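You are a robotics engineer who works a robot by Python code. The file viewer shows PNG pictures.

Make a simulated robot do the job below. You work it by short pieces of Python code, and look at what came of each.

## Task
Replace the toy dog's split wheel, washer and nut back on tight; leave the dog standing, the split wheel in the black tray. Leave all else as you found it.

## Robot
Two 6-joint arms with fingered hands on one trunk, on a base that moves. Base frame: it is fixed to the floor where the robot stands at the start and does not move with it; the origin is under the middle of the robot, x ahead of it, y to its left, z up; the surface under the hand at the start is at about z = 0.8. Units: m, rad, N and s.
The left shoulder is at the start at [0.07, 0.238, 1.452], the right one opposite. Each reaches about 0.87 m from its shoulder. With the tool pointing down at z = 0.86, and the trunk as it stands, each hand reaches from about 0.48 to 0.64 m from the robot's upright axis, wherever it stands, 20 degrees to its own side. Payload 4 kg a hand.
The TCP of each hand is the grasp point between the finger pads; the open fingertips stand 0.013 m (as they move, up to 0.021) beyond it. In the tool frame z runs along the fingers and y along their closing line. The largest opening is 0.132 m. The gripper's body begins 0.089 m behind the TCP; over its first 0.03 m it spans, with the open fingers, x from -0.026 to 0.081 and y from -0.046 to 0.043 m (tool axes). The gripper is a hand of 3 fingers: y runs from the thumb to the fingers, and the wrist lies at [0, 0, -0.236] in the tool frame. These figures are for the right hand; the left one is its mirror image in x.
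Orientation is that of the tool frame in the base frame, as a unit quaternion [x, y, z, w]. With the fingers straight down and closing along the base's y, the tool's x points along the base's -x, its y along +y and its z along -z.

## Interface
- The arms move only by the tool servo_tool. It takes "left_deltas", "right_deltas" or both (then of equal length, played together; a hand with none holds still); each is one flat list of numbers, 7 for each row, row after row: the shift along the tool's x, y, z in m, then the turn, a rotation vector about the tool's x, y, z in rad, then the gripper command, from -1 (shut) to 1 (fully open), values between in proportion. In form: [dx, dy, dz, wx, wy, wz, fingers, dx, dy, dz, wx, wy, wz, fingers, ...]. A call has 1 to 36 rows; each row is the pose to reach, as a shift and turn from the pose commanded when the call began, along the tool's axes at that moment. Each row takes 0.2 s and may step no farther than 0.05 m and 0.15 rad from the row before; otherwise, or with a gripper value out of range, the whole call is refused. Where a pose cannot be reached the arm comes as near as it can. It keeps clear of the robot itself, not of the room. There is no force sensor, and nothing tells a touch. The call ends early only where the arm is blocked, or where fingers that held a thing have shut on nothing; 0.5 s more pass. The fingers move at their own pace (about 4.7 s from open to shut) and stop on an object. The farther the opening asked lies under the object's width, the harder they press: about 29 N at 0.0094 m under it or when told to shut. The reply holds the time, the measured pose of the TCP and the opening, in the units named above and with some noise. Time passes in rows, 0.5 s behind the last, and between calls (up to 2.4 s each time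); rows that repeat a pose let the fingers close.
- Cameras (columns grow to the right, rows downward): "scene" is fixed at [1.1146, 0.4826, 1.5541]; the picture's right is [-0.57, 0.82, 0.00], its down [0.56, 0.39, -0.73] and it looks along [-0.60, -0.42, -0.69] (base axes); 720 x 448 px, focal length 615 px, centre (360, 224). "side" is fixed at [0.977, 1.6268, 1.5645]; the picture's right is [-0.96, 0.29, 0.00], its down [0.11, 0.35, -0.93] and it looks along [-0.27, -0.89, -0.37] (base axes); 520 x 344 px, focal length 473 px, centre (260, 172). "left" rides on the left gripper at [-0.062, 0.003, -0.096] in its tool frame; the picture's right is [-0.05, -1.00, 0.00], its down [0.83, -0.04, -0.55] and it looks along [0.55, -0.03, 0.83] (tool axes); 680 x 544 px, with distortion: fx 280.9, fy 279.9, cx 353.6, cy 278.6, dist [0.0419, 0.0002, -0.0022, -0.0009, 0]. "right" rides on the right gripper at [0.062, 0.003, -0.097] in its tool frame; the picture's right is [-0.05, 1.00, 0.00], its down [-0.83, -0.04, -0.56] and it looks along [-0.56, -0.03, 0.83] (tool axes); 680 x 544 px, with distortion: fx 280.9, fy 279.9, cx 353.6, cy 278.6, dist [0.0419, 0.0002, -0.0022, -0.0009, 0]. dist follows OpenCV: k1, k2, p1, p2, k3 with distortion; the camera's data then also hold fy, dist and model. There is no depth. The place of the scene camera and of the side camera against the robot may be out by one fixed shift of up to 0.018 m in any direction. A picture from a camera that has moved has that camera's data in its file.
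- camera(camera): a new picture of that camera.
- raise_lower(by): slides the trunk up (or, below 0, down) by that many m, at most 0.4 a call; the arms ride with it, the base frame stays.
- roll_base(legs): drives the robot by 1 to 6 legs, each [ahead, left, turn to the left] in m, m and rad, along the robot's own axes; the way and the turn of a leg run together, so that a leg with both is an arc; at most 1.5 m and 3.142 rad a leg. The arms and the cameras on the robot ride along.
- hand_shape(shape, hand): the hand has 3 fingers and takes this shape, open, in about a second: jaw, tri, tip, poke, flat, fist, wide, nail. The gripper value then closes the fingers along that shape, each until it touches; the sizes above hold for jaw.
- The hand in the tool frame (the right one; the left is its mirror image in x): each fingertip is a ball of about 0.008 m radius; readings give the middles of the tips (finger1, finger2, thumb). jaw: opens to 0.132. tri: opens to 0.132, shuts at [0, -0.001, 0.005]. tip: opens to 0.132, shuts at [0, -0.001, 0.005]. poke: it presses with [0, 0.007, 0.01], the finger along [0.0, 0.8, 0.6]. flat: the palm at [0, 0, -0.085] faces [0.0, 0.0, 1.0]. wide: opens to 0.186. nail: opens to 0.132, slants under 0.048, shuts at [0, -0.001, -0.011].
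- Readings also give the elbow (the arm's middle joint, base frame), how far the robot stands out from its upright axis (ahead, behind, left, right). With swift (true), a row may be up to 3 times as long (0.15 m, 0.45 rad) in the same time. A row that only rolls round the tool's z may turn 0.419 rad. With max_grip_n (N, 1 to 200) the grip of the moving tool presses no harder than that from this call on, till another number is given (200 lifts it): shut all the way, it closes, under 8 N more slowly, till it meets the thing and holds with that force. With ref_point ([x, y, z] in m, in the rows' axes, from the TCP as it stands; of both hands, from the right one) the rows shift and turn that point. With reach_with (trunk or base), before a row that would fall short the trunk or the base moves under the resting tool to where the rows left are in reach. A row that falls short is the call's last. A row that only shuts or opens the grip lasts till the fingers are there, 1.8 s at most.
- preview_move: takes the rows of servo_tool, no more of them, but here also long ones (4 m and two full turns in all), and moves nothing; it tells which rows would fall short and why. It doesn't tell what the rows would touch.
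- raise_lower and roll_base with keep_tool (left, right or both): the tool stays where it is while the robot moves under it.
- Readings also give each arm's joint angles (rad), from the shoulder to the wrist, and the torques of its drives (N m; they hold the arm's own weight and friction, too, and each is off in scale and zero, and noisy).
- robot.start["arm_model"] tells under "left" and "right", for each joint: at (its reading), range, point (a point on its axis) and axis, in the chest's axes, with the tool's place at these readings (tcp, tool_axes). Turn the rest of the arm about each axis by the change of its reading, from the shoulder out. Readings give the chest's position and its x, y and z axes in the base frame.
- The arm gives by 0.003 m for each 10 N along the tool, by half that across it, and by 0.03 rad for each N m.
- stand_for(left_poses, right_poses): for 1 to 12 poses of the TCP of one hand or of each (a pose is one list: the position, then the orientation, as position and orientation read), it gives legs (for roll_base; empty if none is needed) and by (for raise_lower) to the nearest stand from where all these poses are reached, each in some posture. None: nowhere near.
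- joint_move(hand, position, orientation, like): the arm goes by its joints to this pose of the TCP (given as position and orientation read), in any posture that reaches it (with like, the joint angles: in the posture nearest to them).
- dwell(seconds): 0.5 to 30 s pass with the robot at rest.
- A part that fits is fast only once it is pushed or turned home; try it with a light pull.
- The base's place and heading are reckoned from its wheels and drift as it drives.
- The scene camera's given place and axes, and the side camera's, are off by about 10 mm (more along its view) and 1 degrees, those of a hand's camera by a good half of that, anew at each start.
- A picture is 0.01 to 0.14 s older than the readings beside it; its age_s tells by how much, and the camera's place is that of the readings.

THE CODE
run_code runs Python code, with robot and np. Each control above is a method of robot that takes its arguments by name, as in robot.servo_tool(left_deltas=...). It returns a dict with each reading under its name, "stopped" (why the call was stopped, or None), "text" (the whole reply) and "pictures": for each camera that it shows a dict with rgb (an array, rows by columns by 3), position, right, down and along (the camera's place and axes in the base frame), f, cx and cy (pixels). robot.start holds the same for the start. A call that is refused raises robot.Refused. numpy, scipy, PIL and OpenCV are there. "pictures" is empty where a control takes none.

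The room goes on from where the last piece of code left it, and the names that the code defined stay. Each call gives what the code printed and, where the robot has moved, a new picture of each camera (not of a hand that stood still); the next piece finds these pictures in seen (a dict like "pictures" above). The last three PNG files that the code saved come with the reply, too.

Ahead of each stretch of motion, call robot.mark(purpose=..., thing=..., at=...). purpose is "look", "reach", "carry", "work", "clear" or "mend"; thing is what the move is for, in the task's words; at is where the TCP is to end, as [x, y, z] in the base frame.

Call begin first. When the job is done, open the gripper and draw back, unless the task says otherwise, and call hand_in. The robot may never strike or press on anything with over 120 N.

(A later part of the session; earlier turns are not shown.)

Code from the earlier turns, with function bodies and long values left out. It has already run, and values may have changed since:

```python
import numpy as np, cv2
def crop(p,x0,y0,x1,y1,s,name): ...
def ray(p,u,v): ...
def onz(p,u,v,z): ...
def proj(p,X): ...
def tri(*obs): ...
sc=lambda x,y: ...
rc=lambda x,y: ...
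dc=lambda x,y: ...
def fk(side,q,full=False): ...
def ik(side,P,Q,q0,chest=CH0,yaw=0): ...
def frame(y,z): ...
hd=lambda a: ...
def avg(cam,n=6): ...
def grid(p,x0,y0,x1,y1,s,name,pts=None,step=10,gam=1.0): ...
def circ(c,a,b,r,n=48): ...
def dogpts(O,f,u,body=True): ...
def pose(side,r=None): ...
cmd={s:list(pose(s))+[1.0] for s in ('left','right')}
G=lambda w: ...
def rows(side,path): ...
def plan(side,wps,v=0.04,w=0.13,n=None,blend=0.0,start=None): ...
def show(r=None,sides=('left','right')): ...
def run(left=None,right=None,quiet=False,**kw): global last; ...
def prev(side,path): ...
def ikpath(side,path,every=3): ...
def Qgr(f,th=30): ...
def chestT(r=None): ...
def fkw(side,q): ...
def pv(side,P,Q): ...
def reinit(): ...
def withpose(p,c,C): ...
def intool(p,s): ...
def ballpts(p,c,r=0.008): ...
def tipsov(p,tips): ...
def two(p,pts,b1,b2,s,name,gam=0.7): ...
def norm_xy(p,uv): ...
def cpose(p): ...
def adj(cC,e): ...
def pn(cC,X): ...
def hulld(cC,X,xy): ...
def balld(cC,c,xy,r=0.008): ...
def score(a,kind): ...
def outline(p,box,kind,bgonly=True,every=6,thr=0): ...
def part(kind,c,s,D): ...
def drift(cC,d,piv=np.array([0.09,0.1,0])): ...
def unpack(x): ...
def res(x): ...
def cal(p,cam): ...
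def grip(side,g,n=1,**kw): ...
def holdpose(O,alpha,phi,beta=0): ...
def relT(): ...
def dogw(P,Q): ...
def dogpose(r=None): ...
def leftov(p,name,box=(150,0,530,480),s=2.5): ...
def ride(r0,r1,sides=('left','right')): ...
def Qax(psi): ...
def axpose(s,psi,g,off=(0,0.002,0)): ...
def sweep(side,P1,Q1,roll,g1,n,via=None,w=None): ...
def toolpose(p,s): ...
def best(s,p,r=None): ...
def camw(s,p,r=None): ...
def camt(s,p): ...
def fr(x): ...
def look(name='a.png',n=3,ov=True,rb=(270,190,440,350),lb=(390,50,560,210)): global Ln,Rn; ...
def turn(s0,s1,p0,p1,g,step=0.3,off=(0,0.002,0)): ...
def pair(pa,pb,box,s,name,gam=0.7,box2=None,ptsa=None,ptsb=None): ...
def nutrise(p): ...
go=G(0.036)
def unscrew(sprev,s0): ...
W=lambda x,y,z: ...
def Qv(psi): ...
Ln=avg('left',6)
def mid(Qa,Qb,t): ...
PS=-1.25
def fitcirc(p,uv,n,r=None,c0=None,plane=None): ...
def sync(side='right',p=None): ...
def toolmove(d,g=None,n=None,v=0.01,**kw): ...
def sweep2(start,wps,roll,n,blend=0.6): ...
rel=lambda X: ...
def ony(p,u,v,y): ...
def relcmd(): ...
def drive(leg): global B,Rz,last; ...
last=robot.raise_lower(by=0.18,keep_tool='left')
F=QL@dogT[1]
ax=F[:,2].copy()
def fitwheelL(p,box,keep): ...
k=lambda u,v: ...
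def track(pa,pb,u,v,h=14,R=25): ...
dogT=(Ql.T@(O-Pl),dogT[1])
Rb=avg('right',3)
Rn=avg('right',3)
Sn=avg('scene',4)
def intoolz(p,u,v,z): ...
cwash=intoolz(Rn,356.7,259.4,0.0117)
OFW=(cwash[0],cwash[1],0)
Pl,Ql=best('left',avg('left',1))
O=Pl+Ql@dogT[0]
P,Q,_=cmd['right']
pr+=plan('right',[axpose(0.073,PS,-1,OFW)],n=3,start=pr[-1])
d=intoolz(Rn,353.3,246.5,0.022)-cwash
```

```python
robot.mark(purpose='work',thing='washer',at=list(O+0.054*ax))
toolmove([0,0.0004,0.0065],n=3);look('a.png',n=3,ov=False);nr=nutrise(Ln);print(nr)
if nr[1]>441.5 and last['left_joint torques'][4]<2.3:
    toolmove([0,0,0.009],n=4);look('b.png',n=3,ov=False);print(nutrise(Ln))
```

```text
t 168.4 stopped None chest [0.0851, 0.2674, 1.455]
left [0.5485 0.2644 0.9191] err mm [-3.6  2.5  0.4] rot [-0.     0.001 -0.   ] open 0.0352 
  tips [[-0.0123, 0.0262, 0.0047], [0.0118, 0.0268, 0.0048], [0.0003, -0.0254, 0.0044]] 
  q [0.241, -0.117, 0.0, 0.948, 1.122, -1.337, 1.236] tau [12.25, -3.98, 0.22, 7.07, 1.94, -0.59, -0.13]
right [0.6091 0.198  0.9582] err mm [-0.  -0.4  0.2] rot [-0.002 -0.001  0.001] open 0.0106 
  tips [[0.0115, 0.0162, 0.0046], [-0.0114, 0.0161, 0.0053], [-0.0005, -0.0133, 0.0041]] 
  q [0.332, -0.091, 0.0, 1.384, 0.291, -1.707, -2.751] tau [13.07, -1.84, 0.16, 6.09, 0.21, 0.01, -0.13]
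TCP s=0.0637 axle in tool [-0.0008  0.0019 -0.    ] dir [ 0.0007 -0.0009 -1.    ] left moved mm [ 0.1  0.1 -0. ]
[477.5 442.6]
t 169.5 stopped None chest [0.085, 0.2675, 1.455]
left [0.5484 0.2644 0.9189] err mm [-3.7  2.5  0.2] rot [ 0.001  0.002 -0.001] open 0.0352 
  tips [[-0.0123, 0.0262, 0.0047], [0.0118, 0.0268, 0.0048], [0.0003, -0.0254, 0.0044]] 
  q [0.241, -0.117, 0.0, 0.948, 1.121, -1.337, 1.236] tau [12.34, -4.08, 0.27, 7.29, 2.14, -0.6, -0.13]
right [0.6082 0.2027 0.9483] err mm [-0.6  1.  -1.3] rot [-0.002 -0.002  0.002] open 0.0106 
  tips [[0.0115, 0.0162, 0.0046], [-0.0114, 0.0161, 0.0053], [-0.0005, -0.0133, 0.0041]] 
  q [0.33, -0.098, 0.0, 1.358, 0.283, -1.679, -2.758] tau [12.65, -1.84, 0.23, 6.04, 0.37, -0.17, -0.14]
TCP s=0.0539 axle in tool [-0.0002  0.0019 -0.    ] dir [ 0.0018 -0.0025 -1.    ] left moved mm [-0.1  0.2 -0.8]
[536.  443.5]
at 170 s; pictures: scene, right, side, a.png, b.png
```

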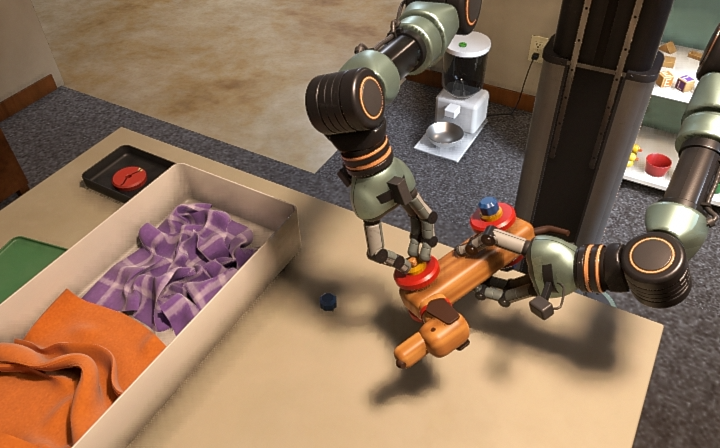

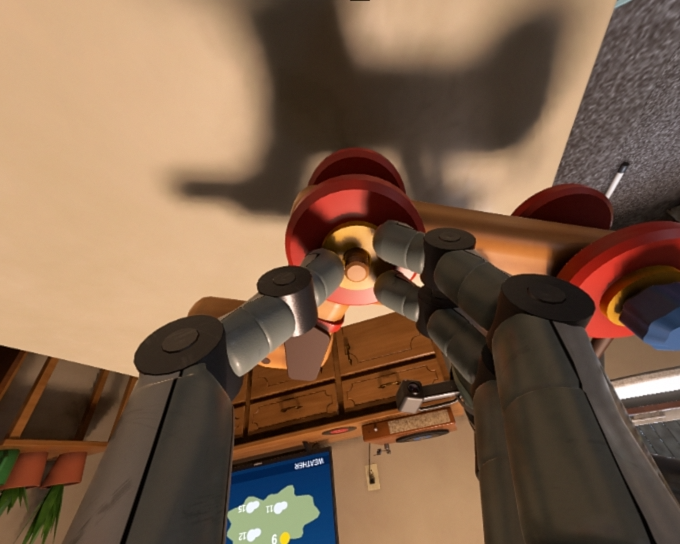

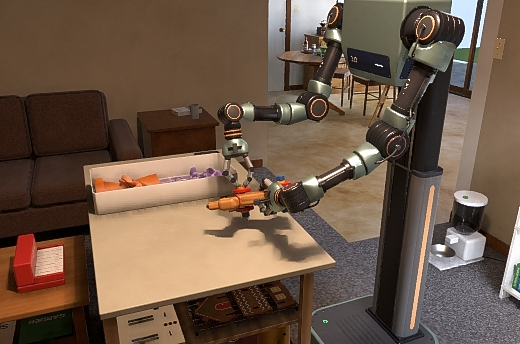

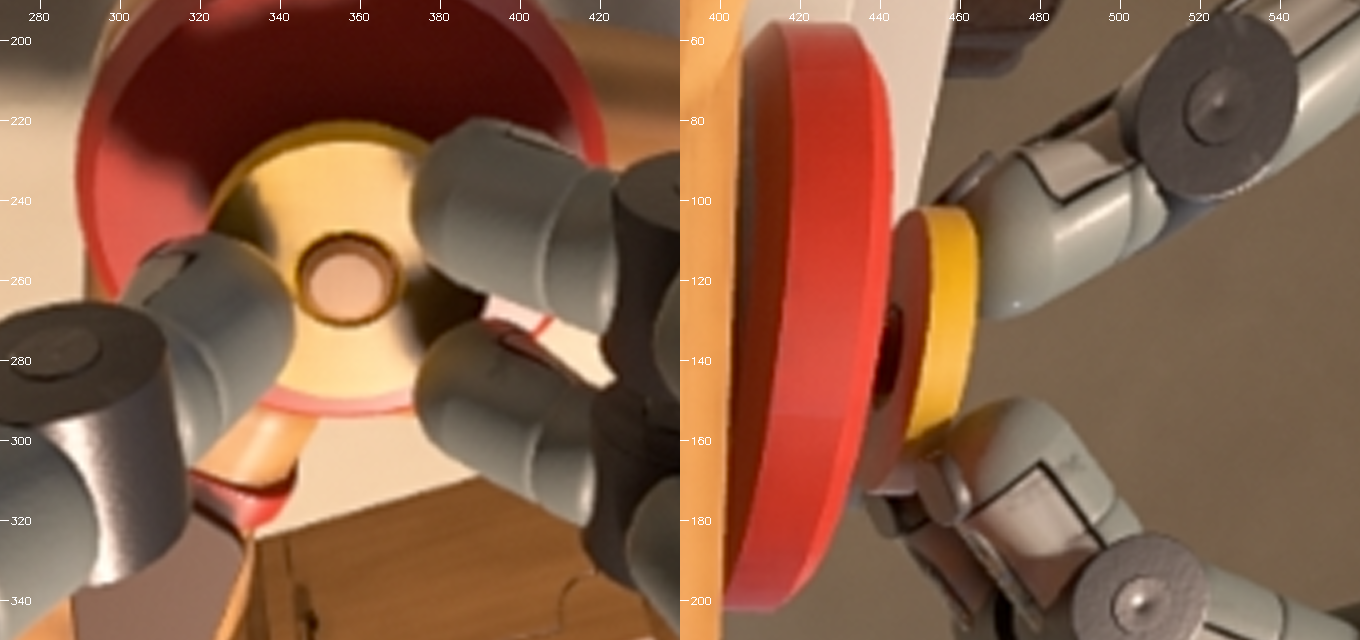

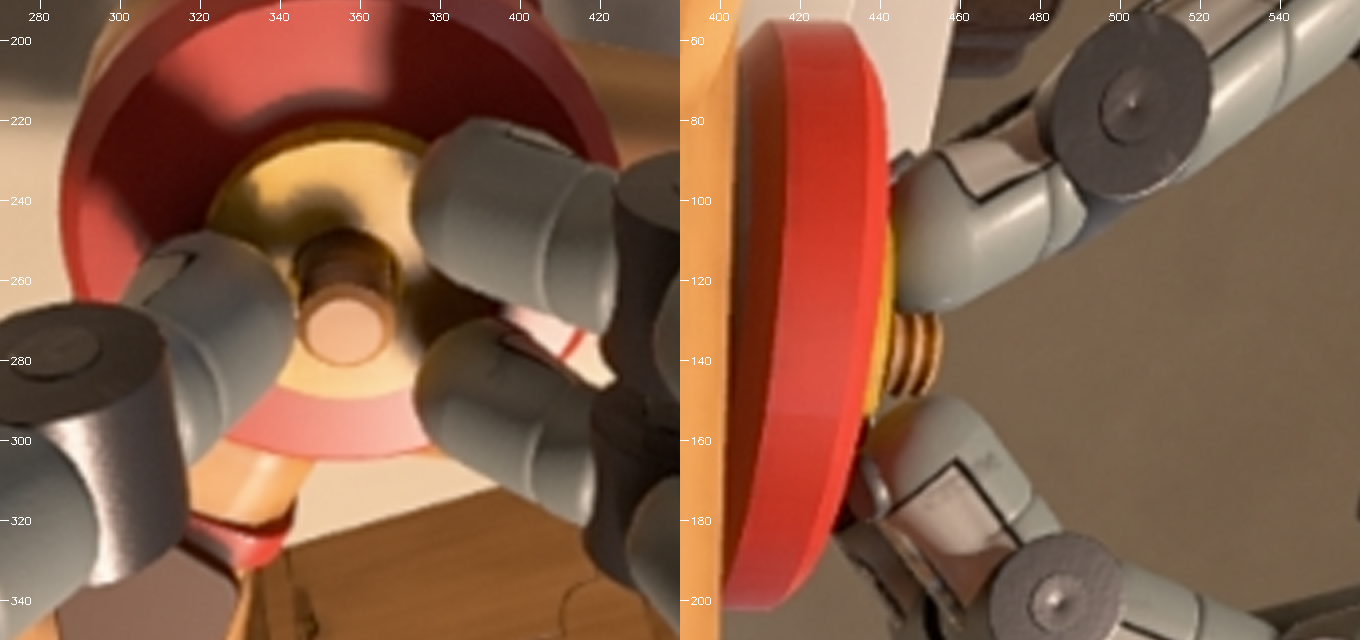

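```python
robot.mark(purpose='clear',thing='washer',at=list(O+0.09*ax))
grip('right',G(0.038),quiet=True);Rw2,Lw2=avg('right',4),avg('left',4);rw2=last;pRw,pLw=camw('right',Rw2),camw('left',Lw2)
pair(Rw2,Lw2,(315,215,400,300),9,'a.png',box2=(410,95,495,180),gam=0.8)
PN=-1.3
Pn=np.array([0.6362,0.0785,0.8185])-Qv(PN)@np.array([0.0005,0.0015,0])
P,Q,g=cmd['right']
pr=plan('right',[(P+0.038*ax,None,g),(W(0.535,-0.215,0.955),mid(Qax(PS),Qv(PN),0.7),g),(np.r_[Pn[:2],0.88],Qv(PN),g),(np.r_[Pn[:2],0.848],None,g)],v=0.03,blend=0.8)
pr+=plan('right',[(np.r_[Pn[:2],0.838],None,g)],n=2,start=pr[-1]);prev('right',pr)
robot.mark(purpose='reach',thing='nut',at=list(np.r_[Pn[:2],0.816]))
run(right=pr,max_grip_n=200);Rn=avg('right',4);grid(Rn,305,195,405,295,9,'b.png')
```

```text
every row is in reach
right fingertips at the last pose, as now bent (base frame): [[0.609, 0.071, 0.833], [0.614, 0.095, 0.833], [0.666, 0.073, 0.834]]
t 173.4 stopped None chest [0.0845, 0.2661, 1.4549]
left [0.5486 0.2642 0.919 ] err mm [-3.5  2.3  0.3] rot [-0.002  0.002  0.002] open 0.0352 
  tips [[-0.0123, 0.0262, 0.0047], [0.0118, 0.0268, 0.0048], [0.0003, -0.0254, 0.0044]] 
  q [0.241, -0.117, 0.0, 0.948, 1.122, -1.337, 1.236] tau [12.44, -3.91, 0.21, 7.11, 1.95, -0.62, -0.13]
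right [0.6378 0.0796 0.8374] err mm [ 0.   0.9 -0.6] rot [-0.001  0.002 -0.005] open 0.0382 
  tips [[0.0121, 0.0269, 0.005], [-0.0128, 0.0269, 0.0054], [-0.0001, -0.0283, 0.0037]] 
  q [0.445, -0.007, 0.0, 0.89, -0.007, -1.332, -2.862] tau [14.6, 0.13, 0.19, 5.76, -0.06, -0.04, -0.09]
at 173 s; pictures: scene, right, side, a.png, b.png
```

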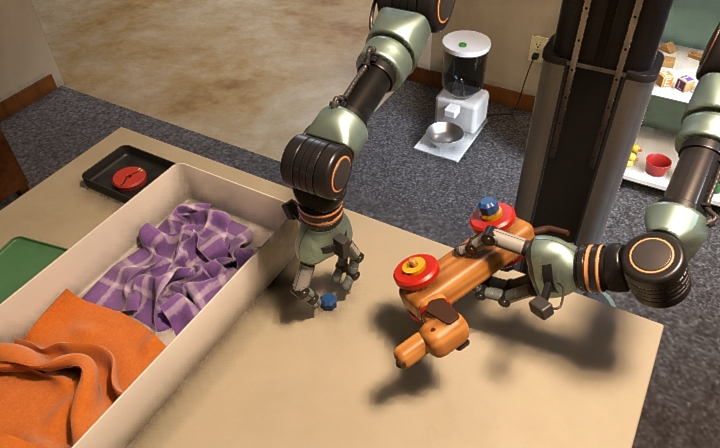

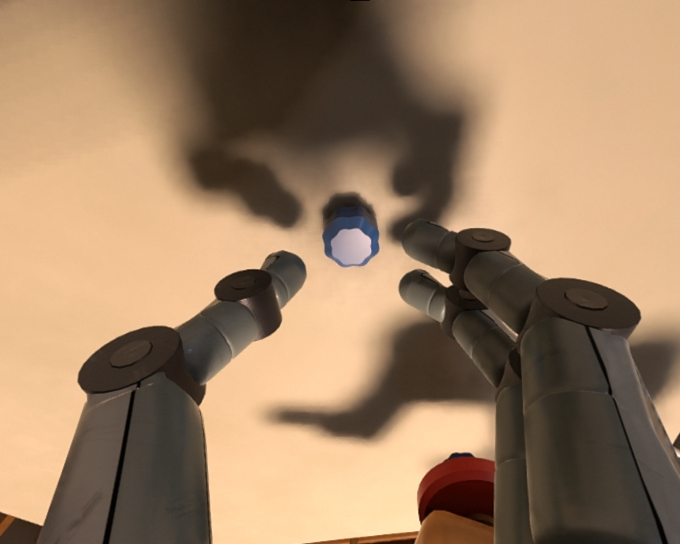

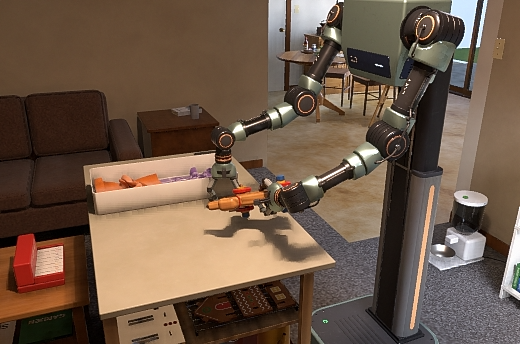

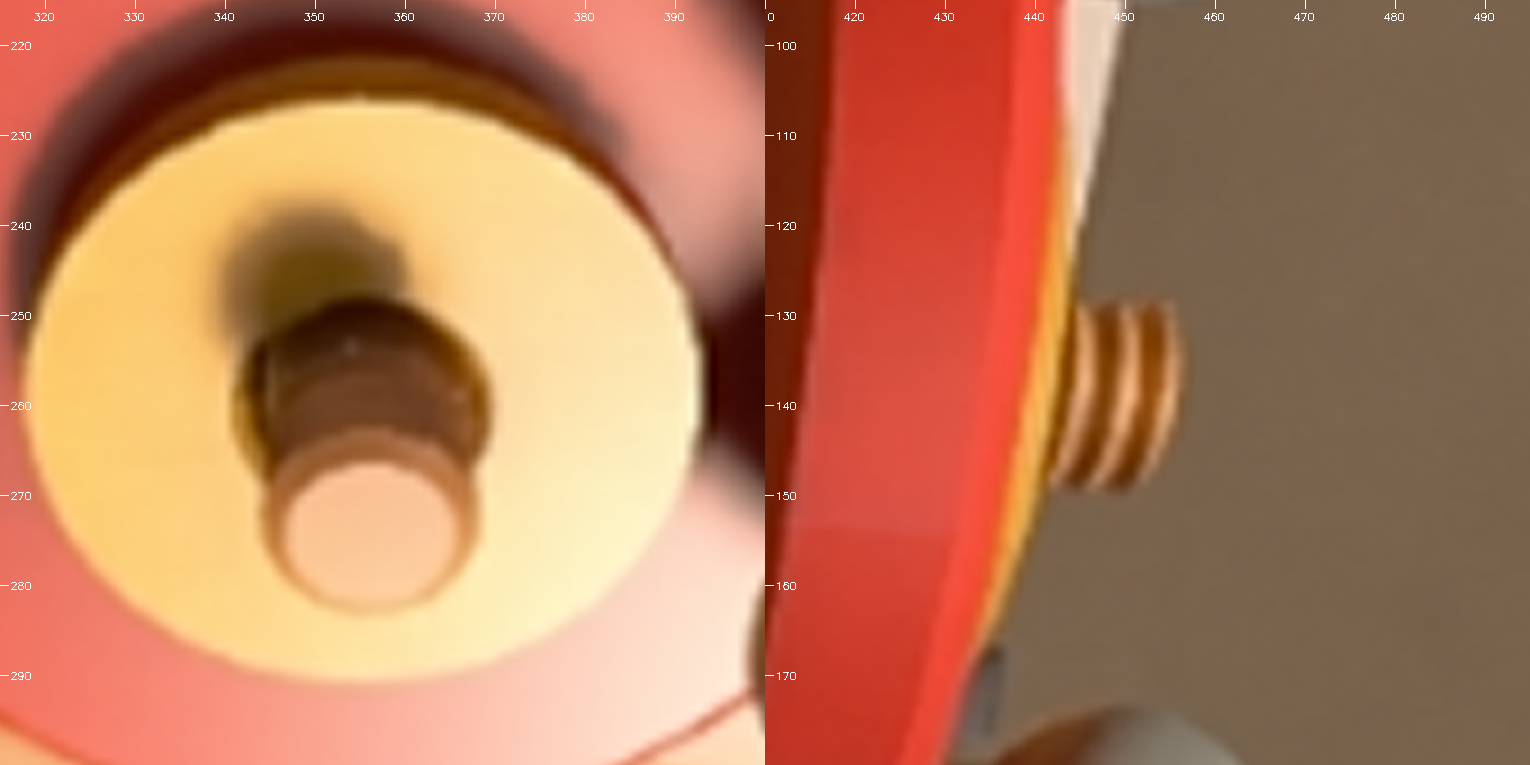

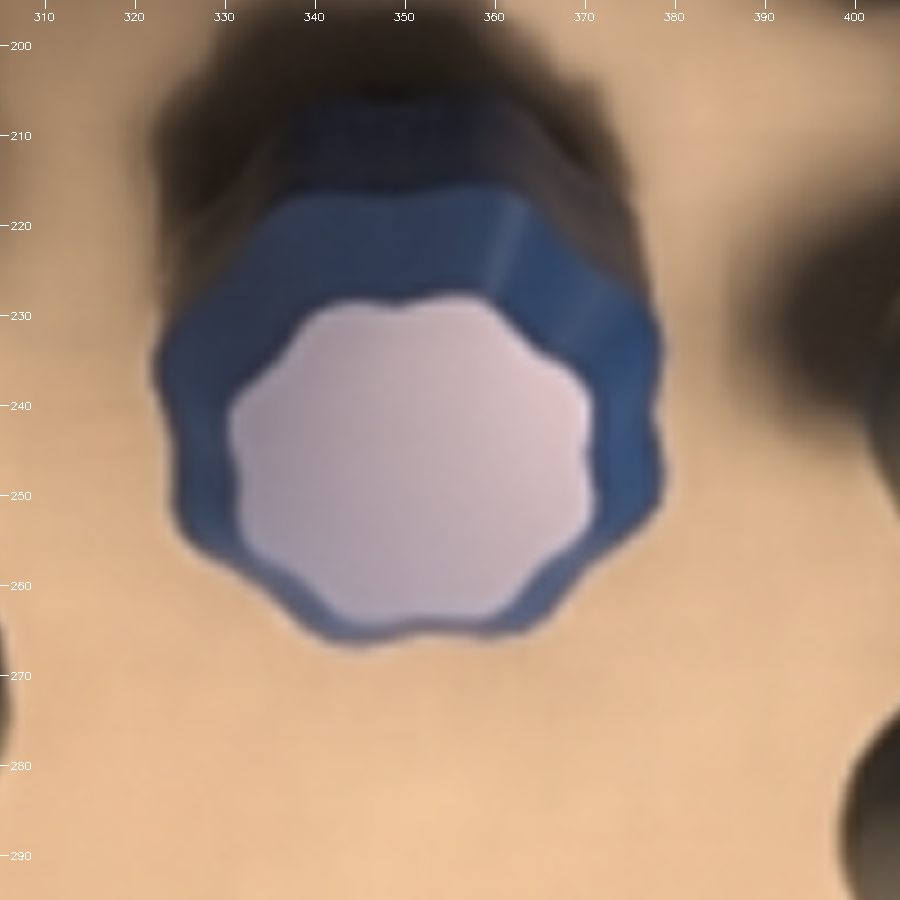

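```python
tip,e=tri((pRw,356.3,274.2),(pLw,452.2,139.3));Pl,Ql=best('left',Lw2,rw2);print('stud',tip,e,(tip-(Pl+Ql@dogT[0]))@F)
O=tip-0.051*ax;dogT=(Ql.T@(O-Pl),dogT[1])
c=onz(camw('right',Rn),351,246.8,0.8195);Pr,Qr_=best('right',Rn);d=Qr_.T@(c-Pr);print('nut top in tool',d)
toolmove(d-np.array([0.0005,0.0018,-0.0042]),n=4);Rb=avg('right',3);print(best('right',Rb)[0],intoolz(Rb,358.5,278.5,-0.0042))
grip('right',-1);Rn=avg('right',3);pair(Rb,Rn,(300,215,420,325),6,'a.png')
```

```text
stud [0.6067 0.2045 0.947 ] [0.0002, 0.0002] [-0.0001  0.0006  0.0508]
nut top in tool [ 0.0035 -0.0008  0.0179]
t 174.4 stopped None chest [0.0844, 0.2661, 1.4549]
left [0.5487 0.2642 0.9191] err mm [-3.4  2.3  0.4] rot [-0.002  0.002  0.002] open 0.0352 
  tips [[-0.0123, 0.0262, 0.0047], [0.0118, 0.0268, 0.0048], [0.0003, -0.0254, 0.0044]] 
  q [0.241, -0.117, 0.0, 0.948, 1.122, -1.337, 1.236] tau [11.72, -4.0, 0.2, 7.27, 1.95, -0.61, -0.15]
right [0.6391 0.0741 0.8152] err mm [-0.6 -1.2 -0.7] rot [-0.001  0.002 -0.005] open 0.0382 
  tips [[0.0121, 0.0269, 0.005], [-0.0128, 0.0269, 0.0054], [-0.0001, -0.0283, 0.0037]] 
  q [0.496, 0.003, 0.0, 0.733, 0.003, -1.225, -2.869] tau [14.92, 0.73, 0.27, 5.59, 0.06, -0.06, -0.15]
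[0.6385 0.0749 0.8158] [ 0.0013  0.0023 -0.0042]
t 176.1 stopped None chest [0.0843, 0.2661, 1.4549]
left [0.5486 0.2642 0.9191] err mm [-3.5  2.3  0.4] rot [-0.002  0.002  0.002] open 0.0352 
  tips [[-0.0123, 0.0262, 0.0047], [0.0118, 0.0268, 0.0048], [0.0003, -0.0254, 0.0044]] 
  q [0.241, -0.117, 0.0, 0.948, 1.122, -1.337, 1.236] tau [12.05, -3.96, 0.22, 7.16, 1.95, -0.6, -0.12]
right [0.6391 0.0743 0.8154] err mm [-0.6 -1.  -0.5] rot [-0.001  0.002 -0.005] open 0.0161 
  tips [[0.011, 0.0134, 0.0055], [-0.0118, 0.0158, 0.0052], [0.0002, -0.0164, 0.0036]] 
  q [0.494, 0.002, 0.0, 0.737, 0.003, -1.227, -2.868] tau [14.68, 0.75, 0.22, 5.64, 0.01, -0.09, -0.1]
at 176 s; pictures: scene, right, side, a.png
```

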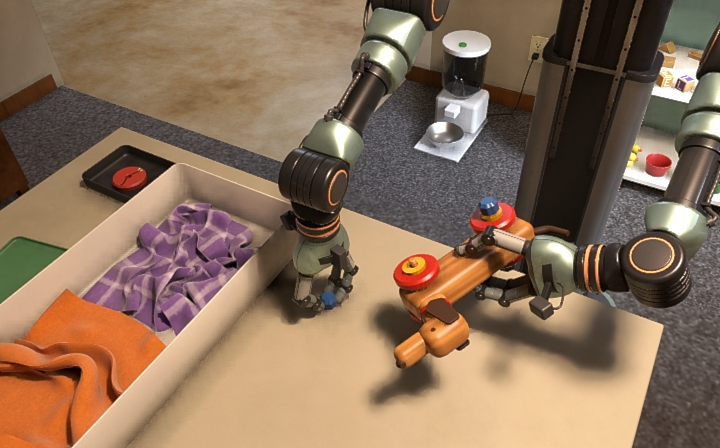

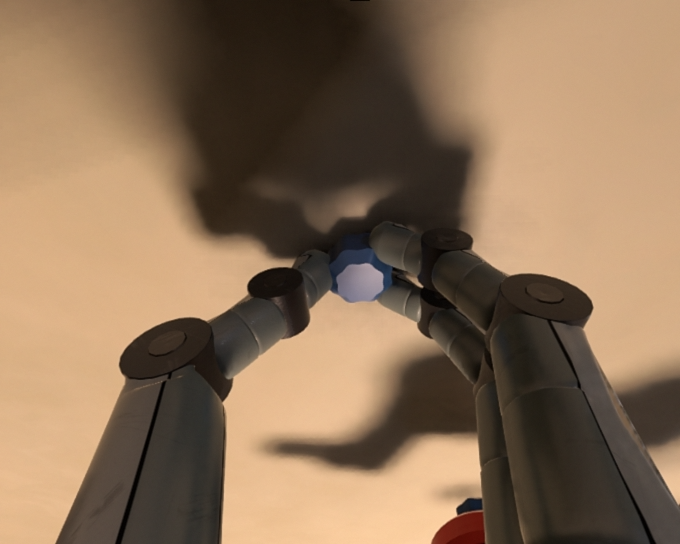

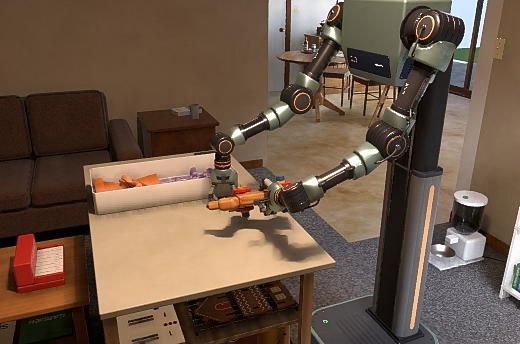

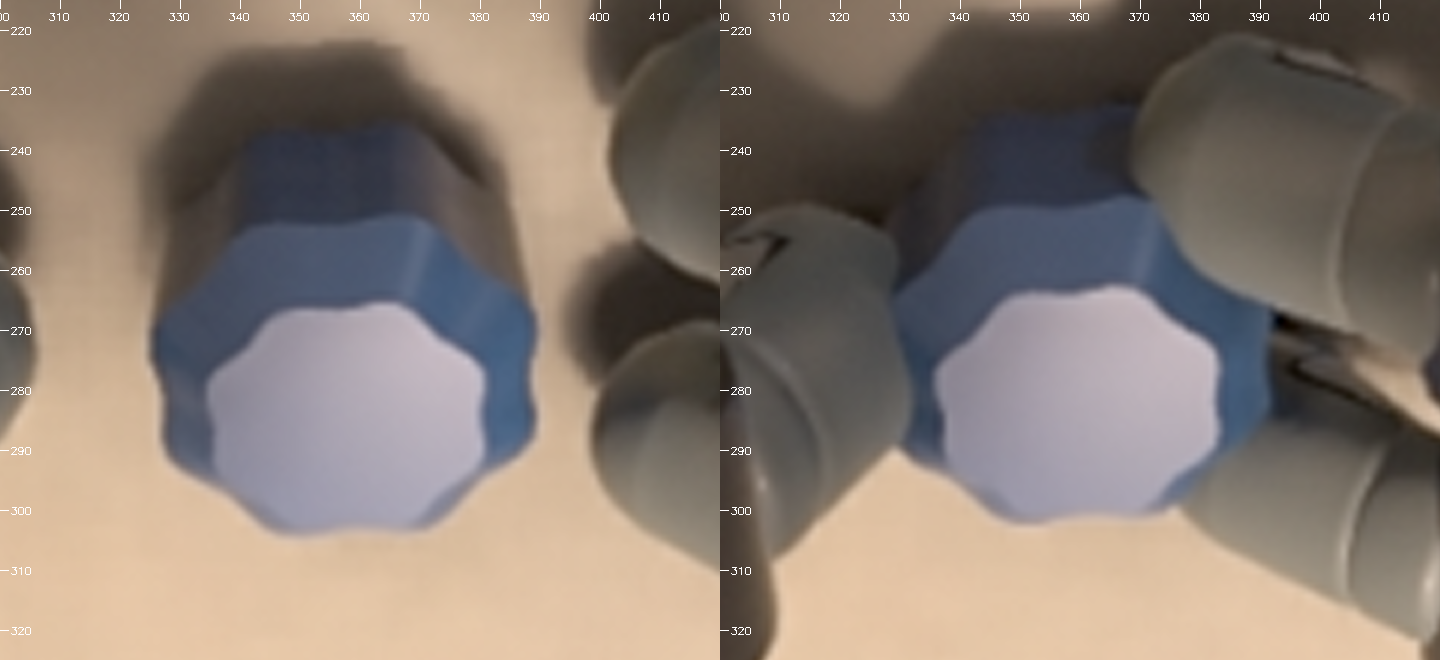

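```python
cn=intoolz(Rn,359.8,282.5,-0.004);OFN=(cn[0],cn[1],0);print(cn)
P,Q,_=cmd['right'];PN=-1.35
pr=plan('right',[(P+[0,0,0.05],None,-1),(W(0.535,-0.215,0.955),mid(Qv(PN),Qax(PN),0.4),-1),axpose(0.105,PN,-1,OFN),axpose(0.083,PN,-1,OFN)],v=0.03,blend=0.8)
pr+=plan('right',[axpose(0.0705,PN,-1,OFN)],n=3,start=pr[-1])
robot.mark(purpose='carry',thing='nut',at=list(O+0.066*ax))
run(right=pr);look('a.png',n=5,ov=False);pair(Rn,Ln,(320,235,400,315),10,'b.png',box2=(425,100,515,180),gam=0.7)
```

```text
[-0.0008  0.0027 -0.004 ]
t 179.1 stopped None chest [0.0842, 0.2664, 1.4549]
left [0.5486 0.2643 0.9191] err mm [-3.5  2.4  0.4] rot [-0.002  0.002  0.002] open 0.0353 
  tips [[-0.0123, 0.0262, 0.0047], [0.0118, 0.0268, 0.0048], [0.0003, -0.0254, 0.0044]] 
  q [0.241, -0.117, 0.0, 0.948, 1.122, -1.337, 1.236] tau [12.35, -4.01, 0.19, 6.95, 1.97, -0.58, -0.14]
right [0.6104 0.1969 0.9644] err mm [ 0.3  0.6 -0.2] rot [-0.003  0.001 -0.002] open 0.0162 
  tips [[0.011, 0.0134, 0.0055], [-0.0118, 0.0158, 0.0052], [0.0006, -0.0152, 0.0036]] 
  q [0.339, -0.089, 0.0, 1.396, 0.293, -1.723, -2.841] tau [13.06, -1.59, 0.05, 6.49, 0.22, -0.06, -0.12]
TCP s=0.0706 axle in tool [ 0.0008  0.0024 -0.    ] dir [-0.0009 -0.0015 -1.    ] left moved mm [ 0.  -0.  -0.1]
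at 179 s; pictures: scene, right, side, a.png, b.png
```

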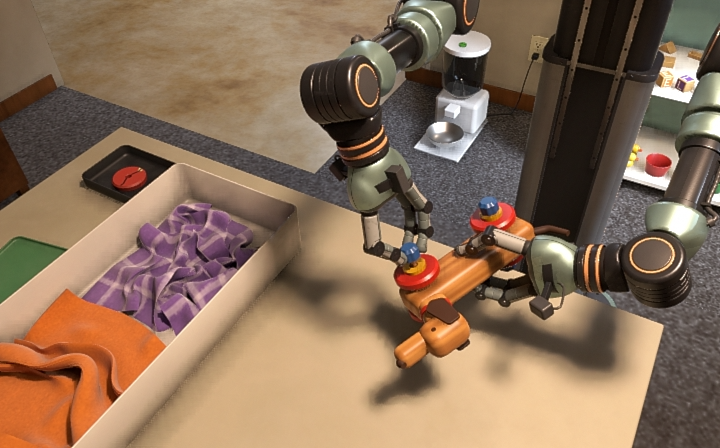

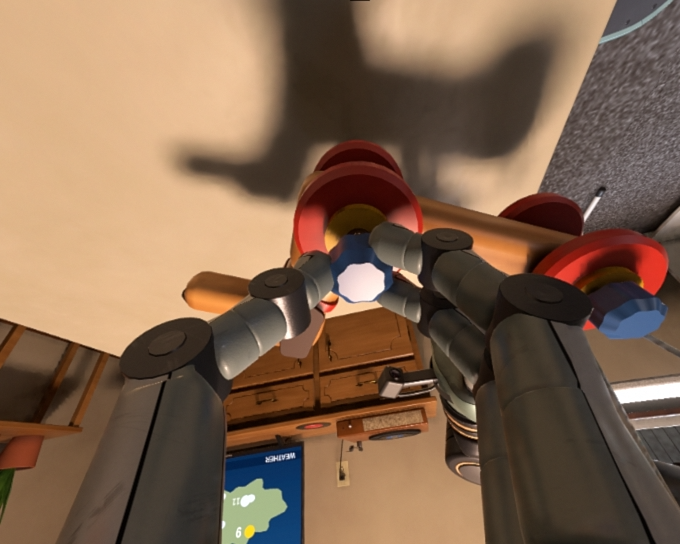

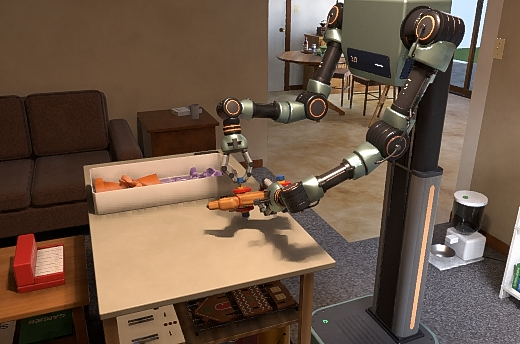

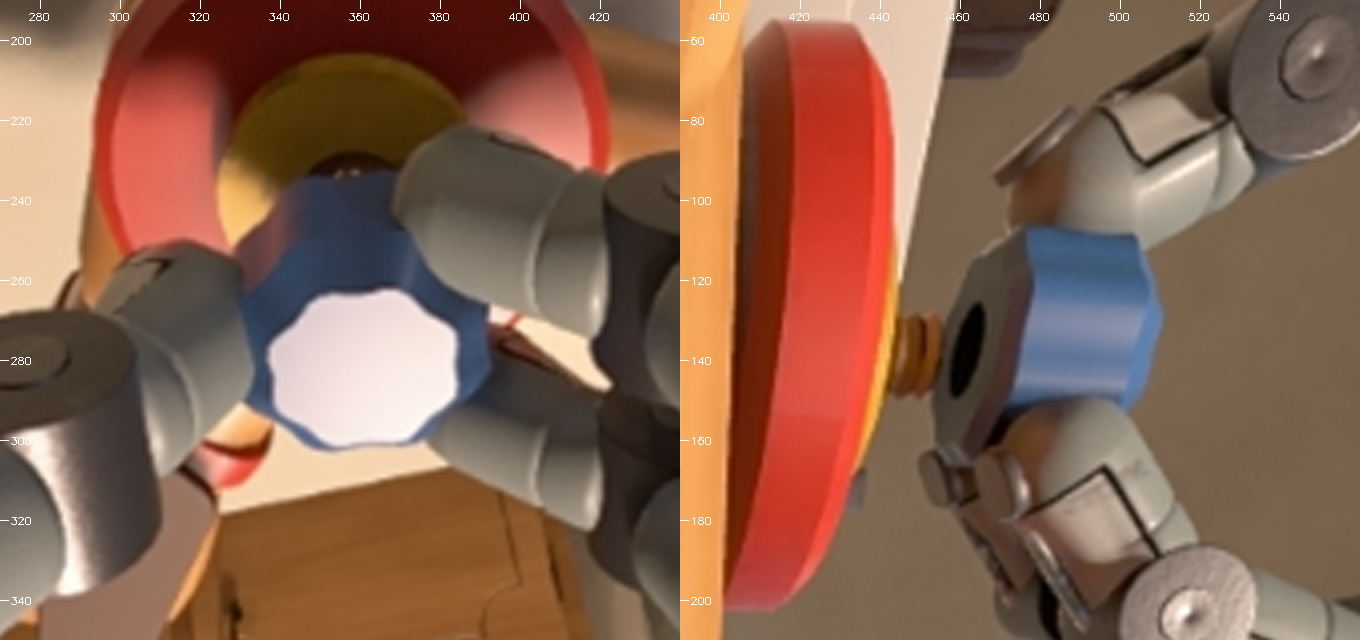

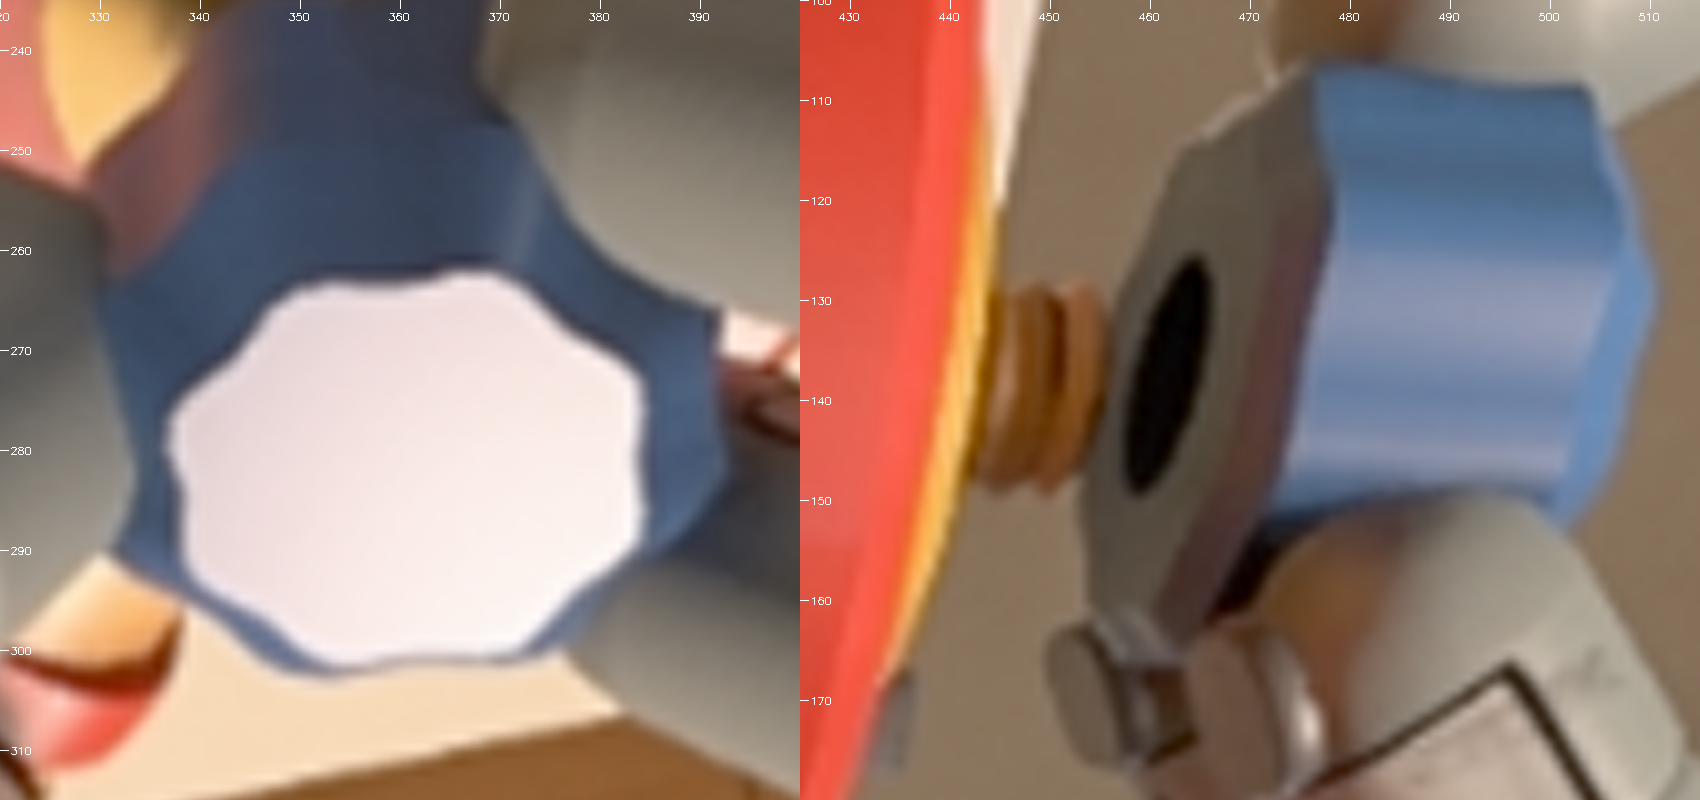

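```python
robot.mark(purpose='work',thing='nut',at=list(O+0.065*ax))
P,Q,_=cmd['right']
run(right=[(P+Q@np.array(d),Q,-1) for d in ([0.0012,0.0005,0.0015],[0.0014,0.0006,0.0035],[0.0014,0.0006,0.005])])
look('a.png',n=5,ov=False);grid(Ln,425,100,515,180,10,'b.png',gam=0.6);print(nutrise(Ln))
```

```text
t 179.9 stopped None chest [0.0841, 0.2663, 1.4549]
left [0.5481 0.2643 0.9189] err mm [-4.   2.4  0.2] rot [-0.002  0.001 -0.   ] open 0.0353 
  tips [[-0.0123, 0.0262, 0.0047], [0.0118, 0.0268, 0.0048], [0.0003, -0.0254, 0.0044]] 
  q [0.241, -0.117, 0.0, 0.946, 1.122, -1.337, 1.234] tau [13.26, -3.89, 0.23, 7.03, 2.23, -0.42, -0.08]
right [0.6089 0.1964 0.9608] err mm [-0.2 -0.5  1.3] rot [-0.003  0.001 -0.002] open 0.0167 
  tips [[0.0118, 0.0139, 0.0038], [-0.0118, 0.0158, 0.0052], [0.0006, -0.0152, 0.0036]] 
  q [0.33, -0.089, 0.0, 1.391, 0.295, -1.712, -2.845] tau [13.14, -1.11, 0.03, 5.96, 0.34, -0.29, -0.13]
TCP s=0.0673 axle in tool [-0.0017  0.002   0.    ] dir [-0.      0.0002 -1.    ] left moved mm [-0.4 -0.4 -0.2]
[498.2 443. ]
at 180 s; pictures: scene, right, side, a.png, b.png
```

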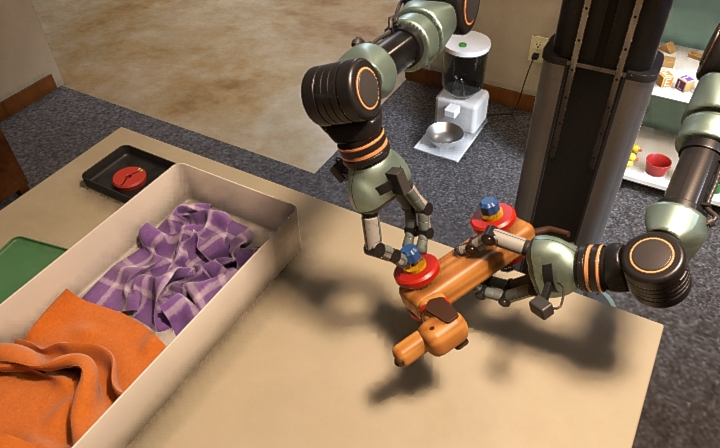

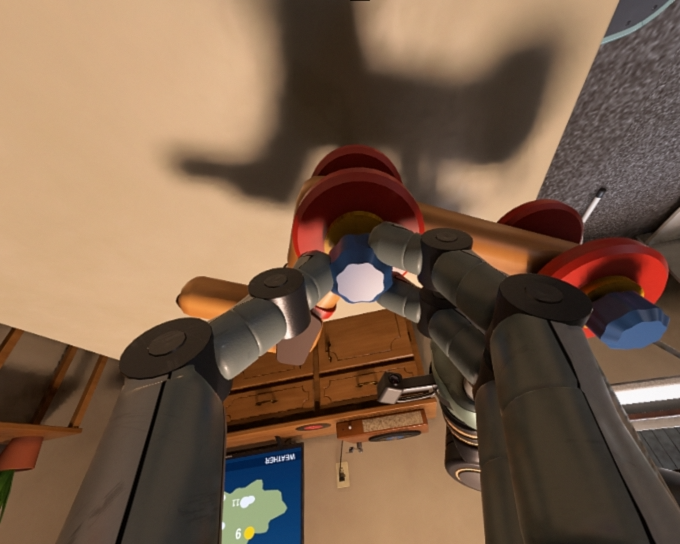

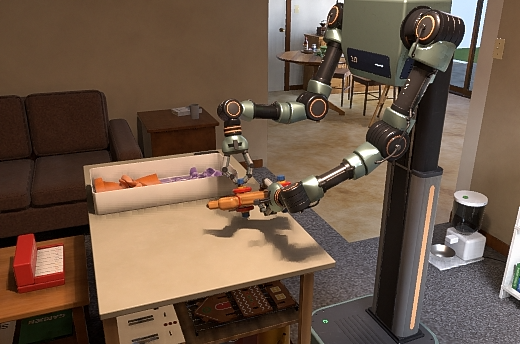

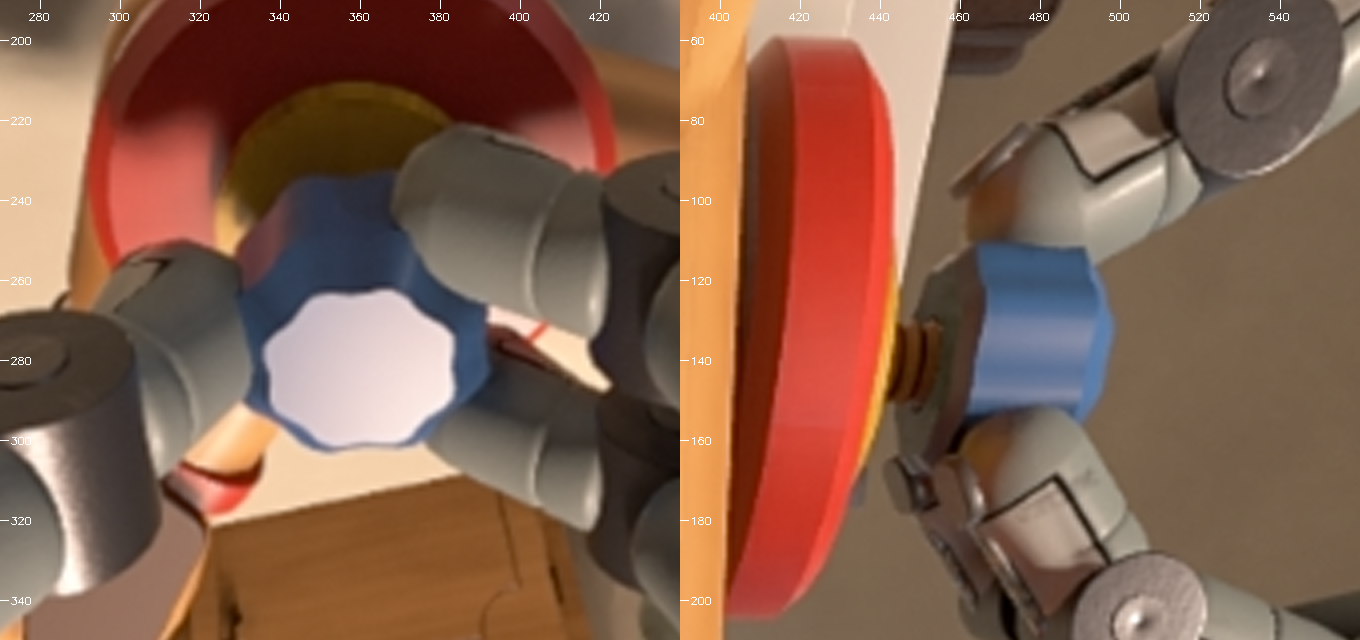

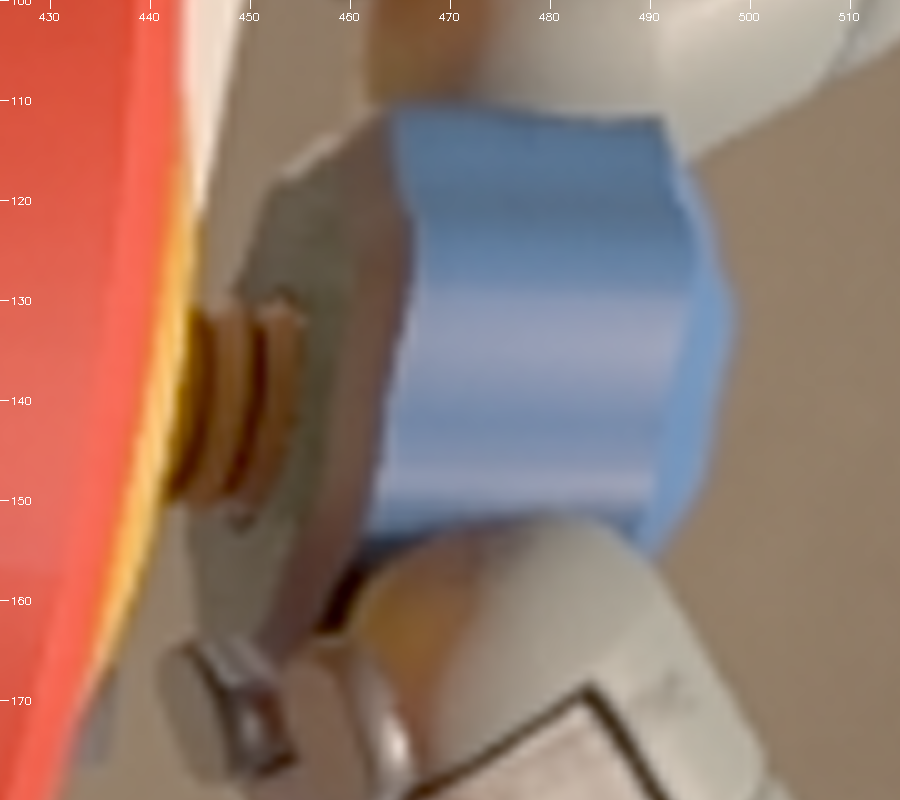

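```python
OFN=(-0.0008,0.0022,0)
robot.mark(purpose='work',thing='nut',at=list(O+0.063*ax))
run(right=turn(0.0655,0.0634,-1.35,4.3,-1,0.28,OFN));look('a.png',ov=False);print(nutrise(Ln))
```

```text
t 184.7 stopped None chest [0.0841, 0.2663, 1.4549]
left [0.5484 0.2645 0.9193] err mm [-3.7  2.6  0.6] rot [-0.002 -0.    -0.002] open 0.0353 
  tips [[-0.0123, 0.0262, 0.0047], [0.0118, 0.0268, 0.0048], [0.0003, -0.0254, 0.0044]] 
  q [0.241, -0.117, 0.0, 0.948, 1.122, -1.337, 1.234] tau [12.41, -4.45, 0.22, 7.15, 2.25, -0.46, -0.11]
right [0.6095 0.2001 0.9592] err mm [-0.  -0.2  0.6] rot [-0.001  0.001 -0.004] open 0.0165 
  tips [[0.0118, 0.0139, 0.0038], [-0.0118, 0.0158, 0.0052], [0.0006, -0.0152, 0.0036]] 
  q [0.333, -0.094, 0.0, 1.384, 0.288, -1.707, 2.806] tau [13.31, -2.76, -0.03, 5.83, 0.46, -0.16, -0.13]
TCP s=0.0638 axle in tool [-0.0012  0.0018  0.    ] dir [-0.0003  0.0013 -1.    ] left moved mm [-0.3  0.1  0.1]
[493.7 442.9]
at 185 s; pictures: scene, right, side, a.png
```

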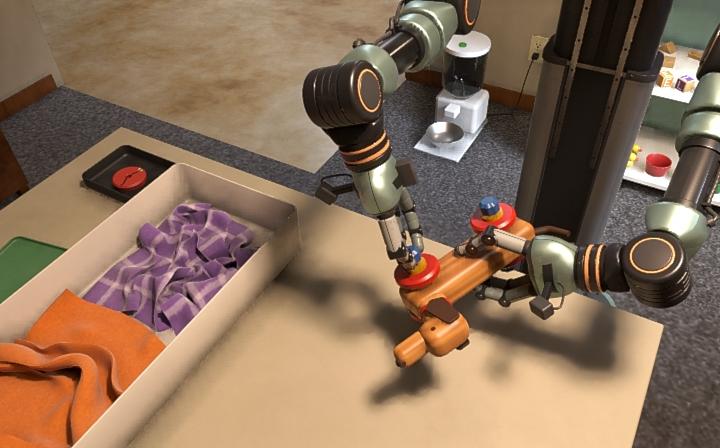

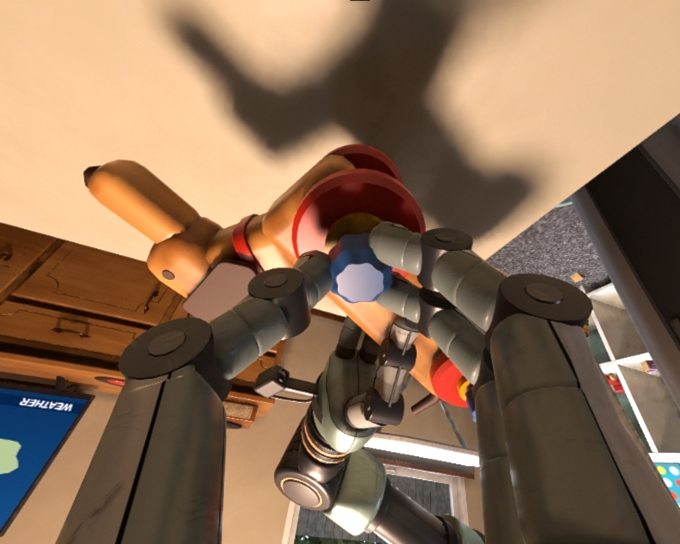

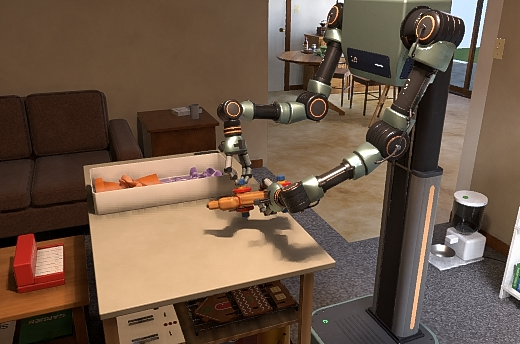

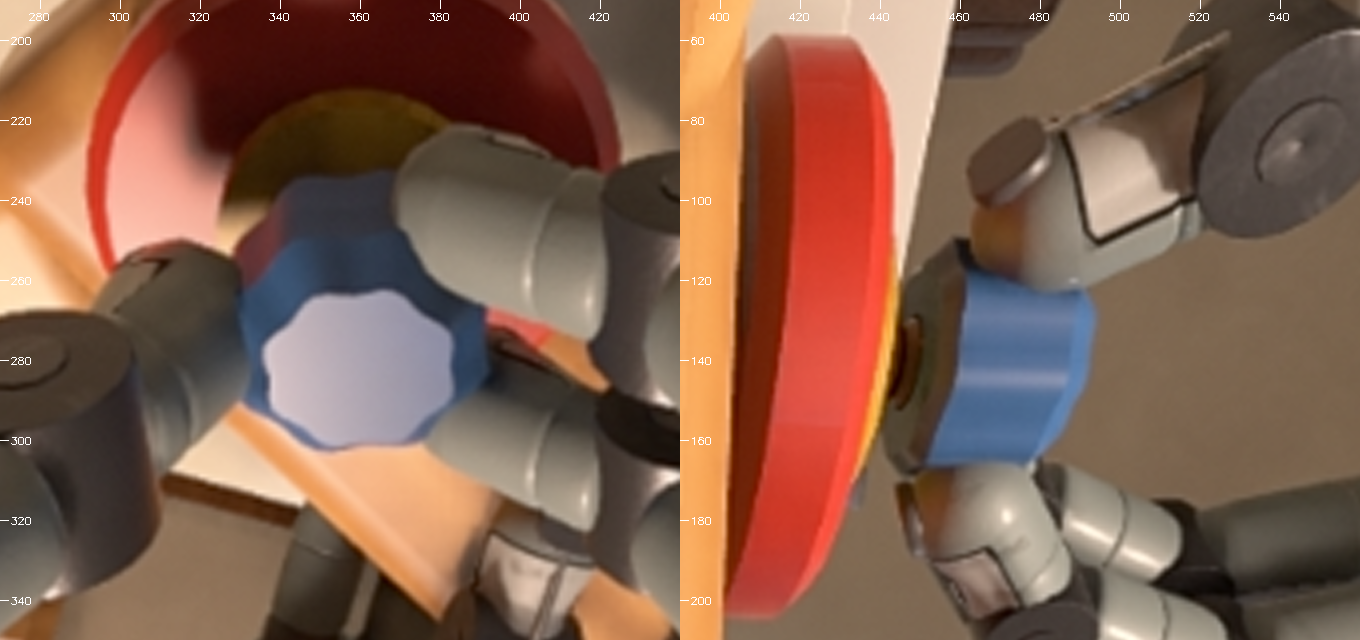

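```python
OFN=(-0.0003,0.0018,0)
def screw(sprev,pprev,s0,p1,step=0.35,p0=-1.35):
    s1=s0-0.0025*(p1-p0)/(2*np.pi)
    robot.mark(purpose='work',thing='nut',at=list(O+s1*ax))
    run(right=[axpose(sprev,pprev,go,OFN)]+turn(sprev,s0,pprev,p0,go,0.39,OFN),quiet=True);look('a.png',ov=False);nr=nutrise(Ln);print('free standing',nr)
    if not 478<nr[0]<497: print('nut not where expected');return
    run(right=[axpose(s0,p0,-1,OFN)]+turn(s0,s1,p0,p1,-1,step,OFN));look('b.png',ov=False);print(nutrise(Ln),s1);return s1
s1=screw(0.0634,4.3,0.0622,4.3)
```

```text
TCP s=0.0634 axle in tool [-0.0001  0.0008 -0.    ] dir [-0.0013 -0.0015 -1.    ] left moved mm [-0.1  0.  -0.1]
free standing [493.6 442.6]
t 195.0 stopped None chest [0.0841, 0.2665, 1.4549]
left [0.5484 0.2646 0.9193] err mm [-3.7  2.7  0.6] rot [-0.002 -0.    -0.002] open 0.0353 
  tips [[-0.0123, 0.0262, 0.0047], [0.0118, 0.0268, 0.0048], [0.0003, -0.0254, 0.0044]] 
  q [0.241, -0.117, 0.0, 0.946, 1.124, -1.339, 1.232] tau [11.96, -3.9, 0.26, 7.33, 2.03, -0.37, -0.09]
right [0.6079 0.2018 0.9575] err mm [-0.9  0.   2. ] rot [-0.005  0.003 -0.001] open 0.0187 
  tips [[0.0121, 0.0143, 0.0034], [-0.0114, 0.015, 0.0039], [0.0, -0.0159, 0.0026]] 
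  q [0.332, -0.098, 0.0, 1.377, 0.283, -1.7, 2.803] tau [12.97, -1.95, -0.28, 6.14, 0.55, -0.17, -0.09]
TCP s=0.0613 axle in tool [-0.0004  0.0005  0.    ] dir [-0.0001  0.0022 -1.    ] left moved mm [-0.3  0.1  0.2]
[489.6 443.5] 0.05995193642882698
at 195 s; pictures: scene, side, a.png, b.png
```

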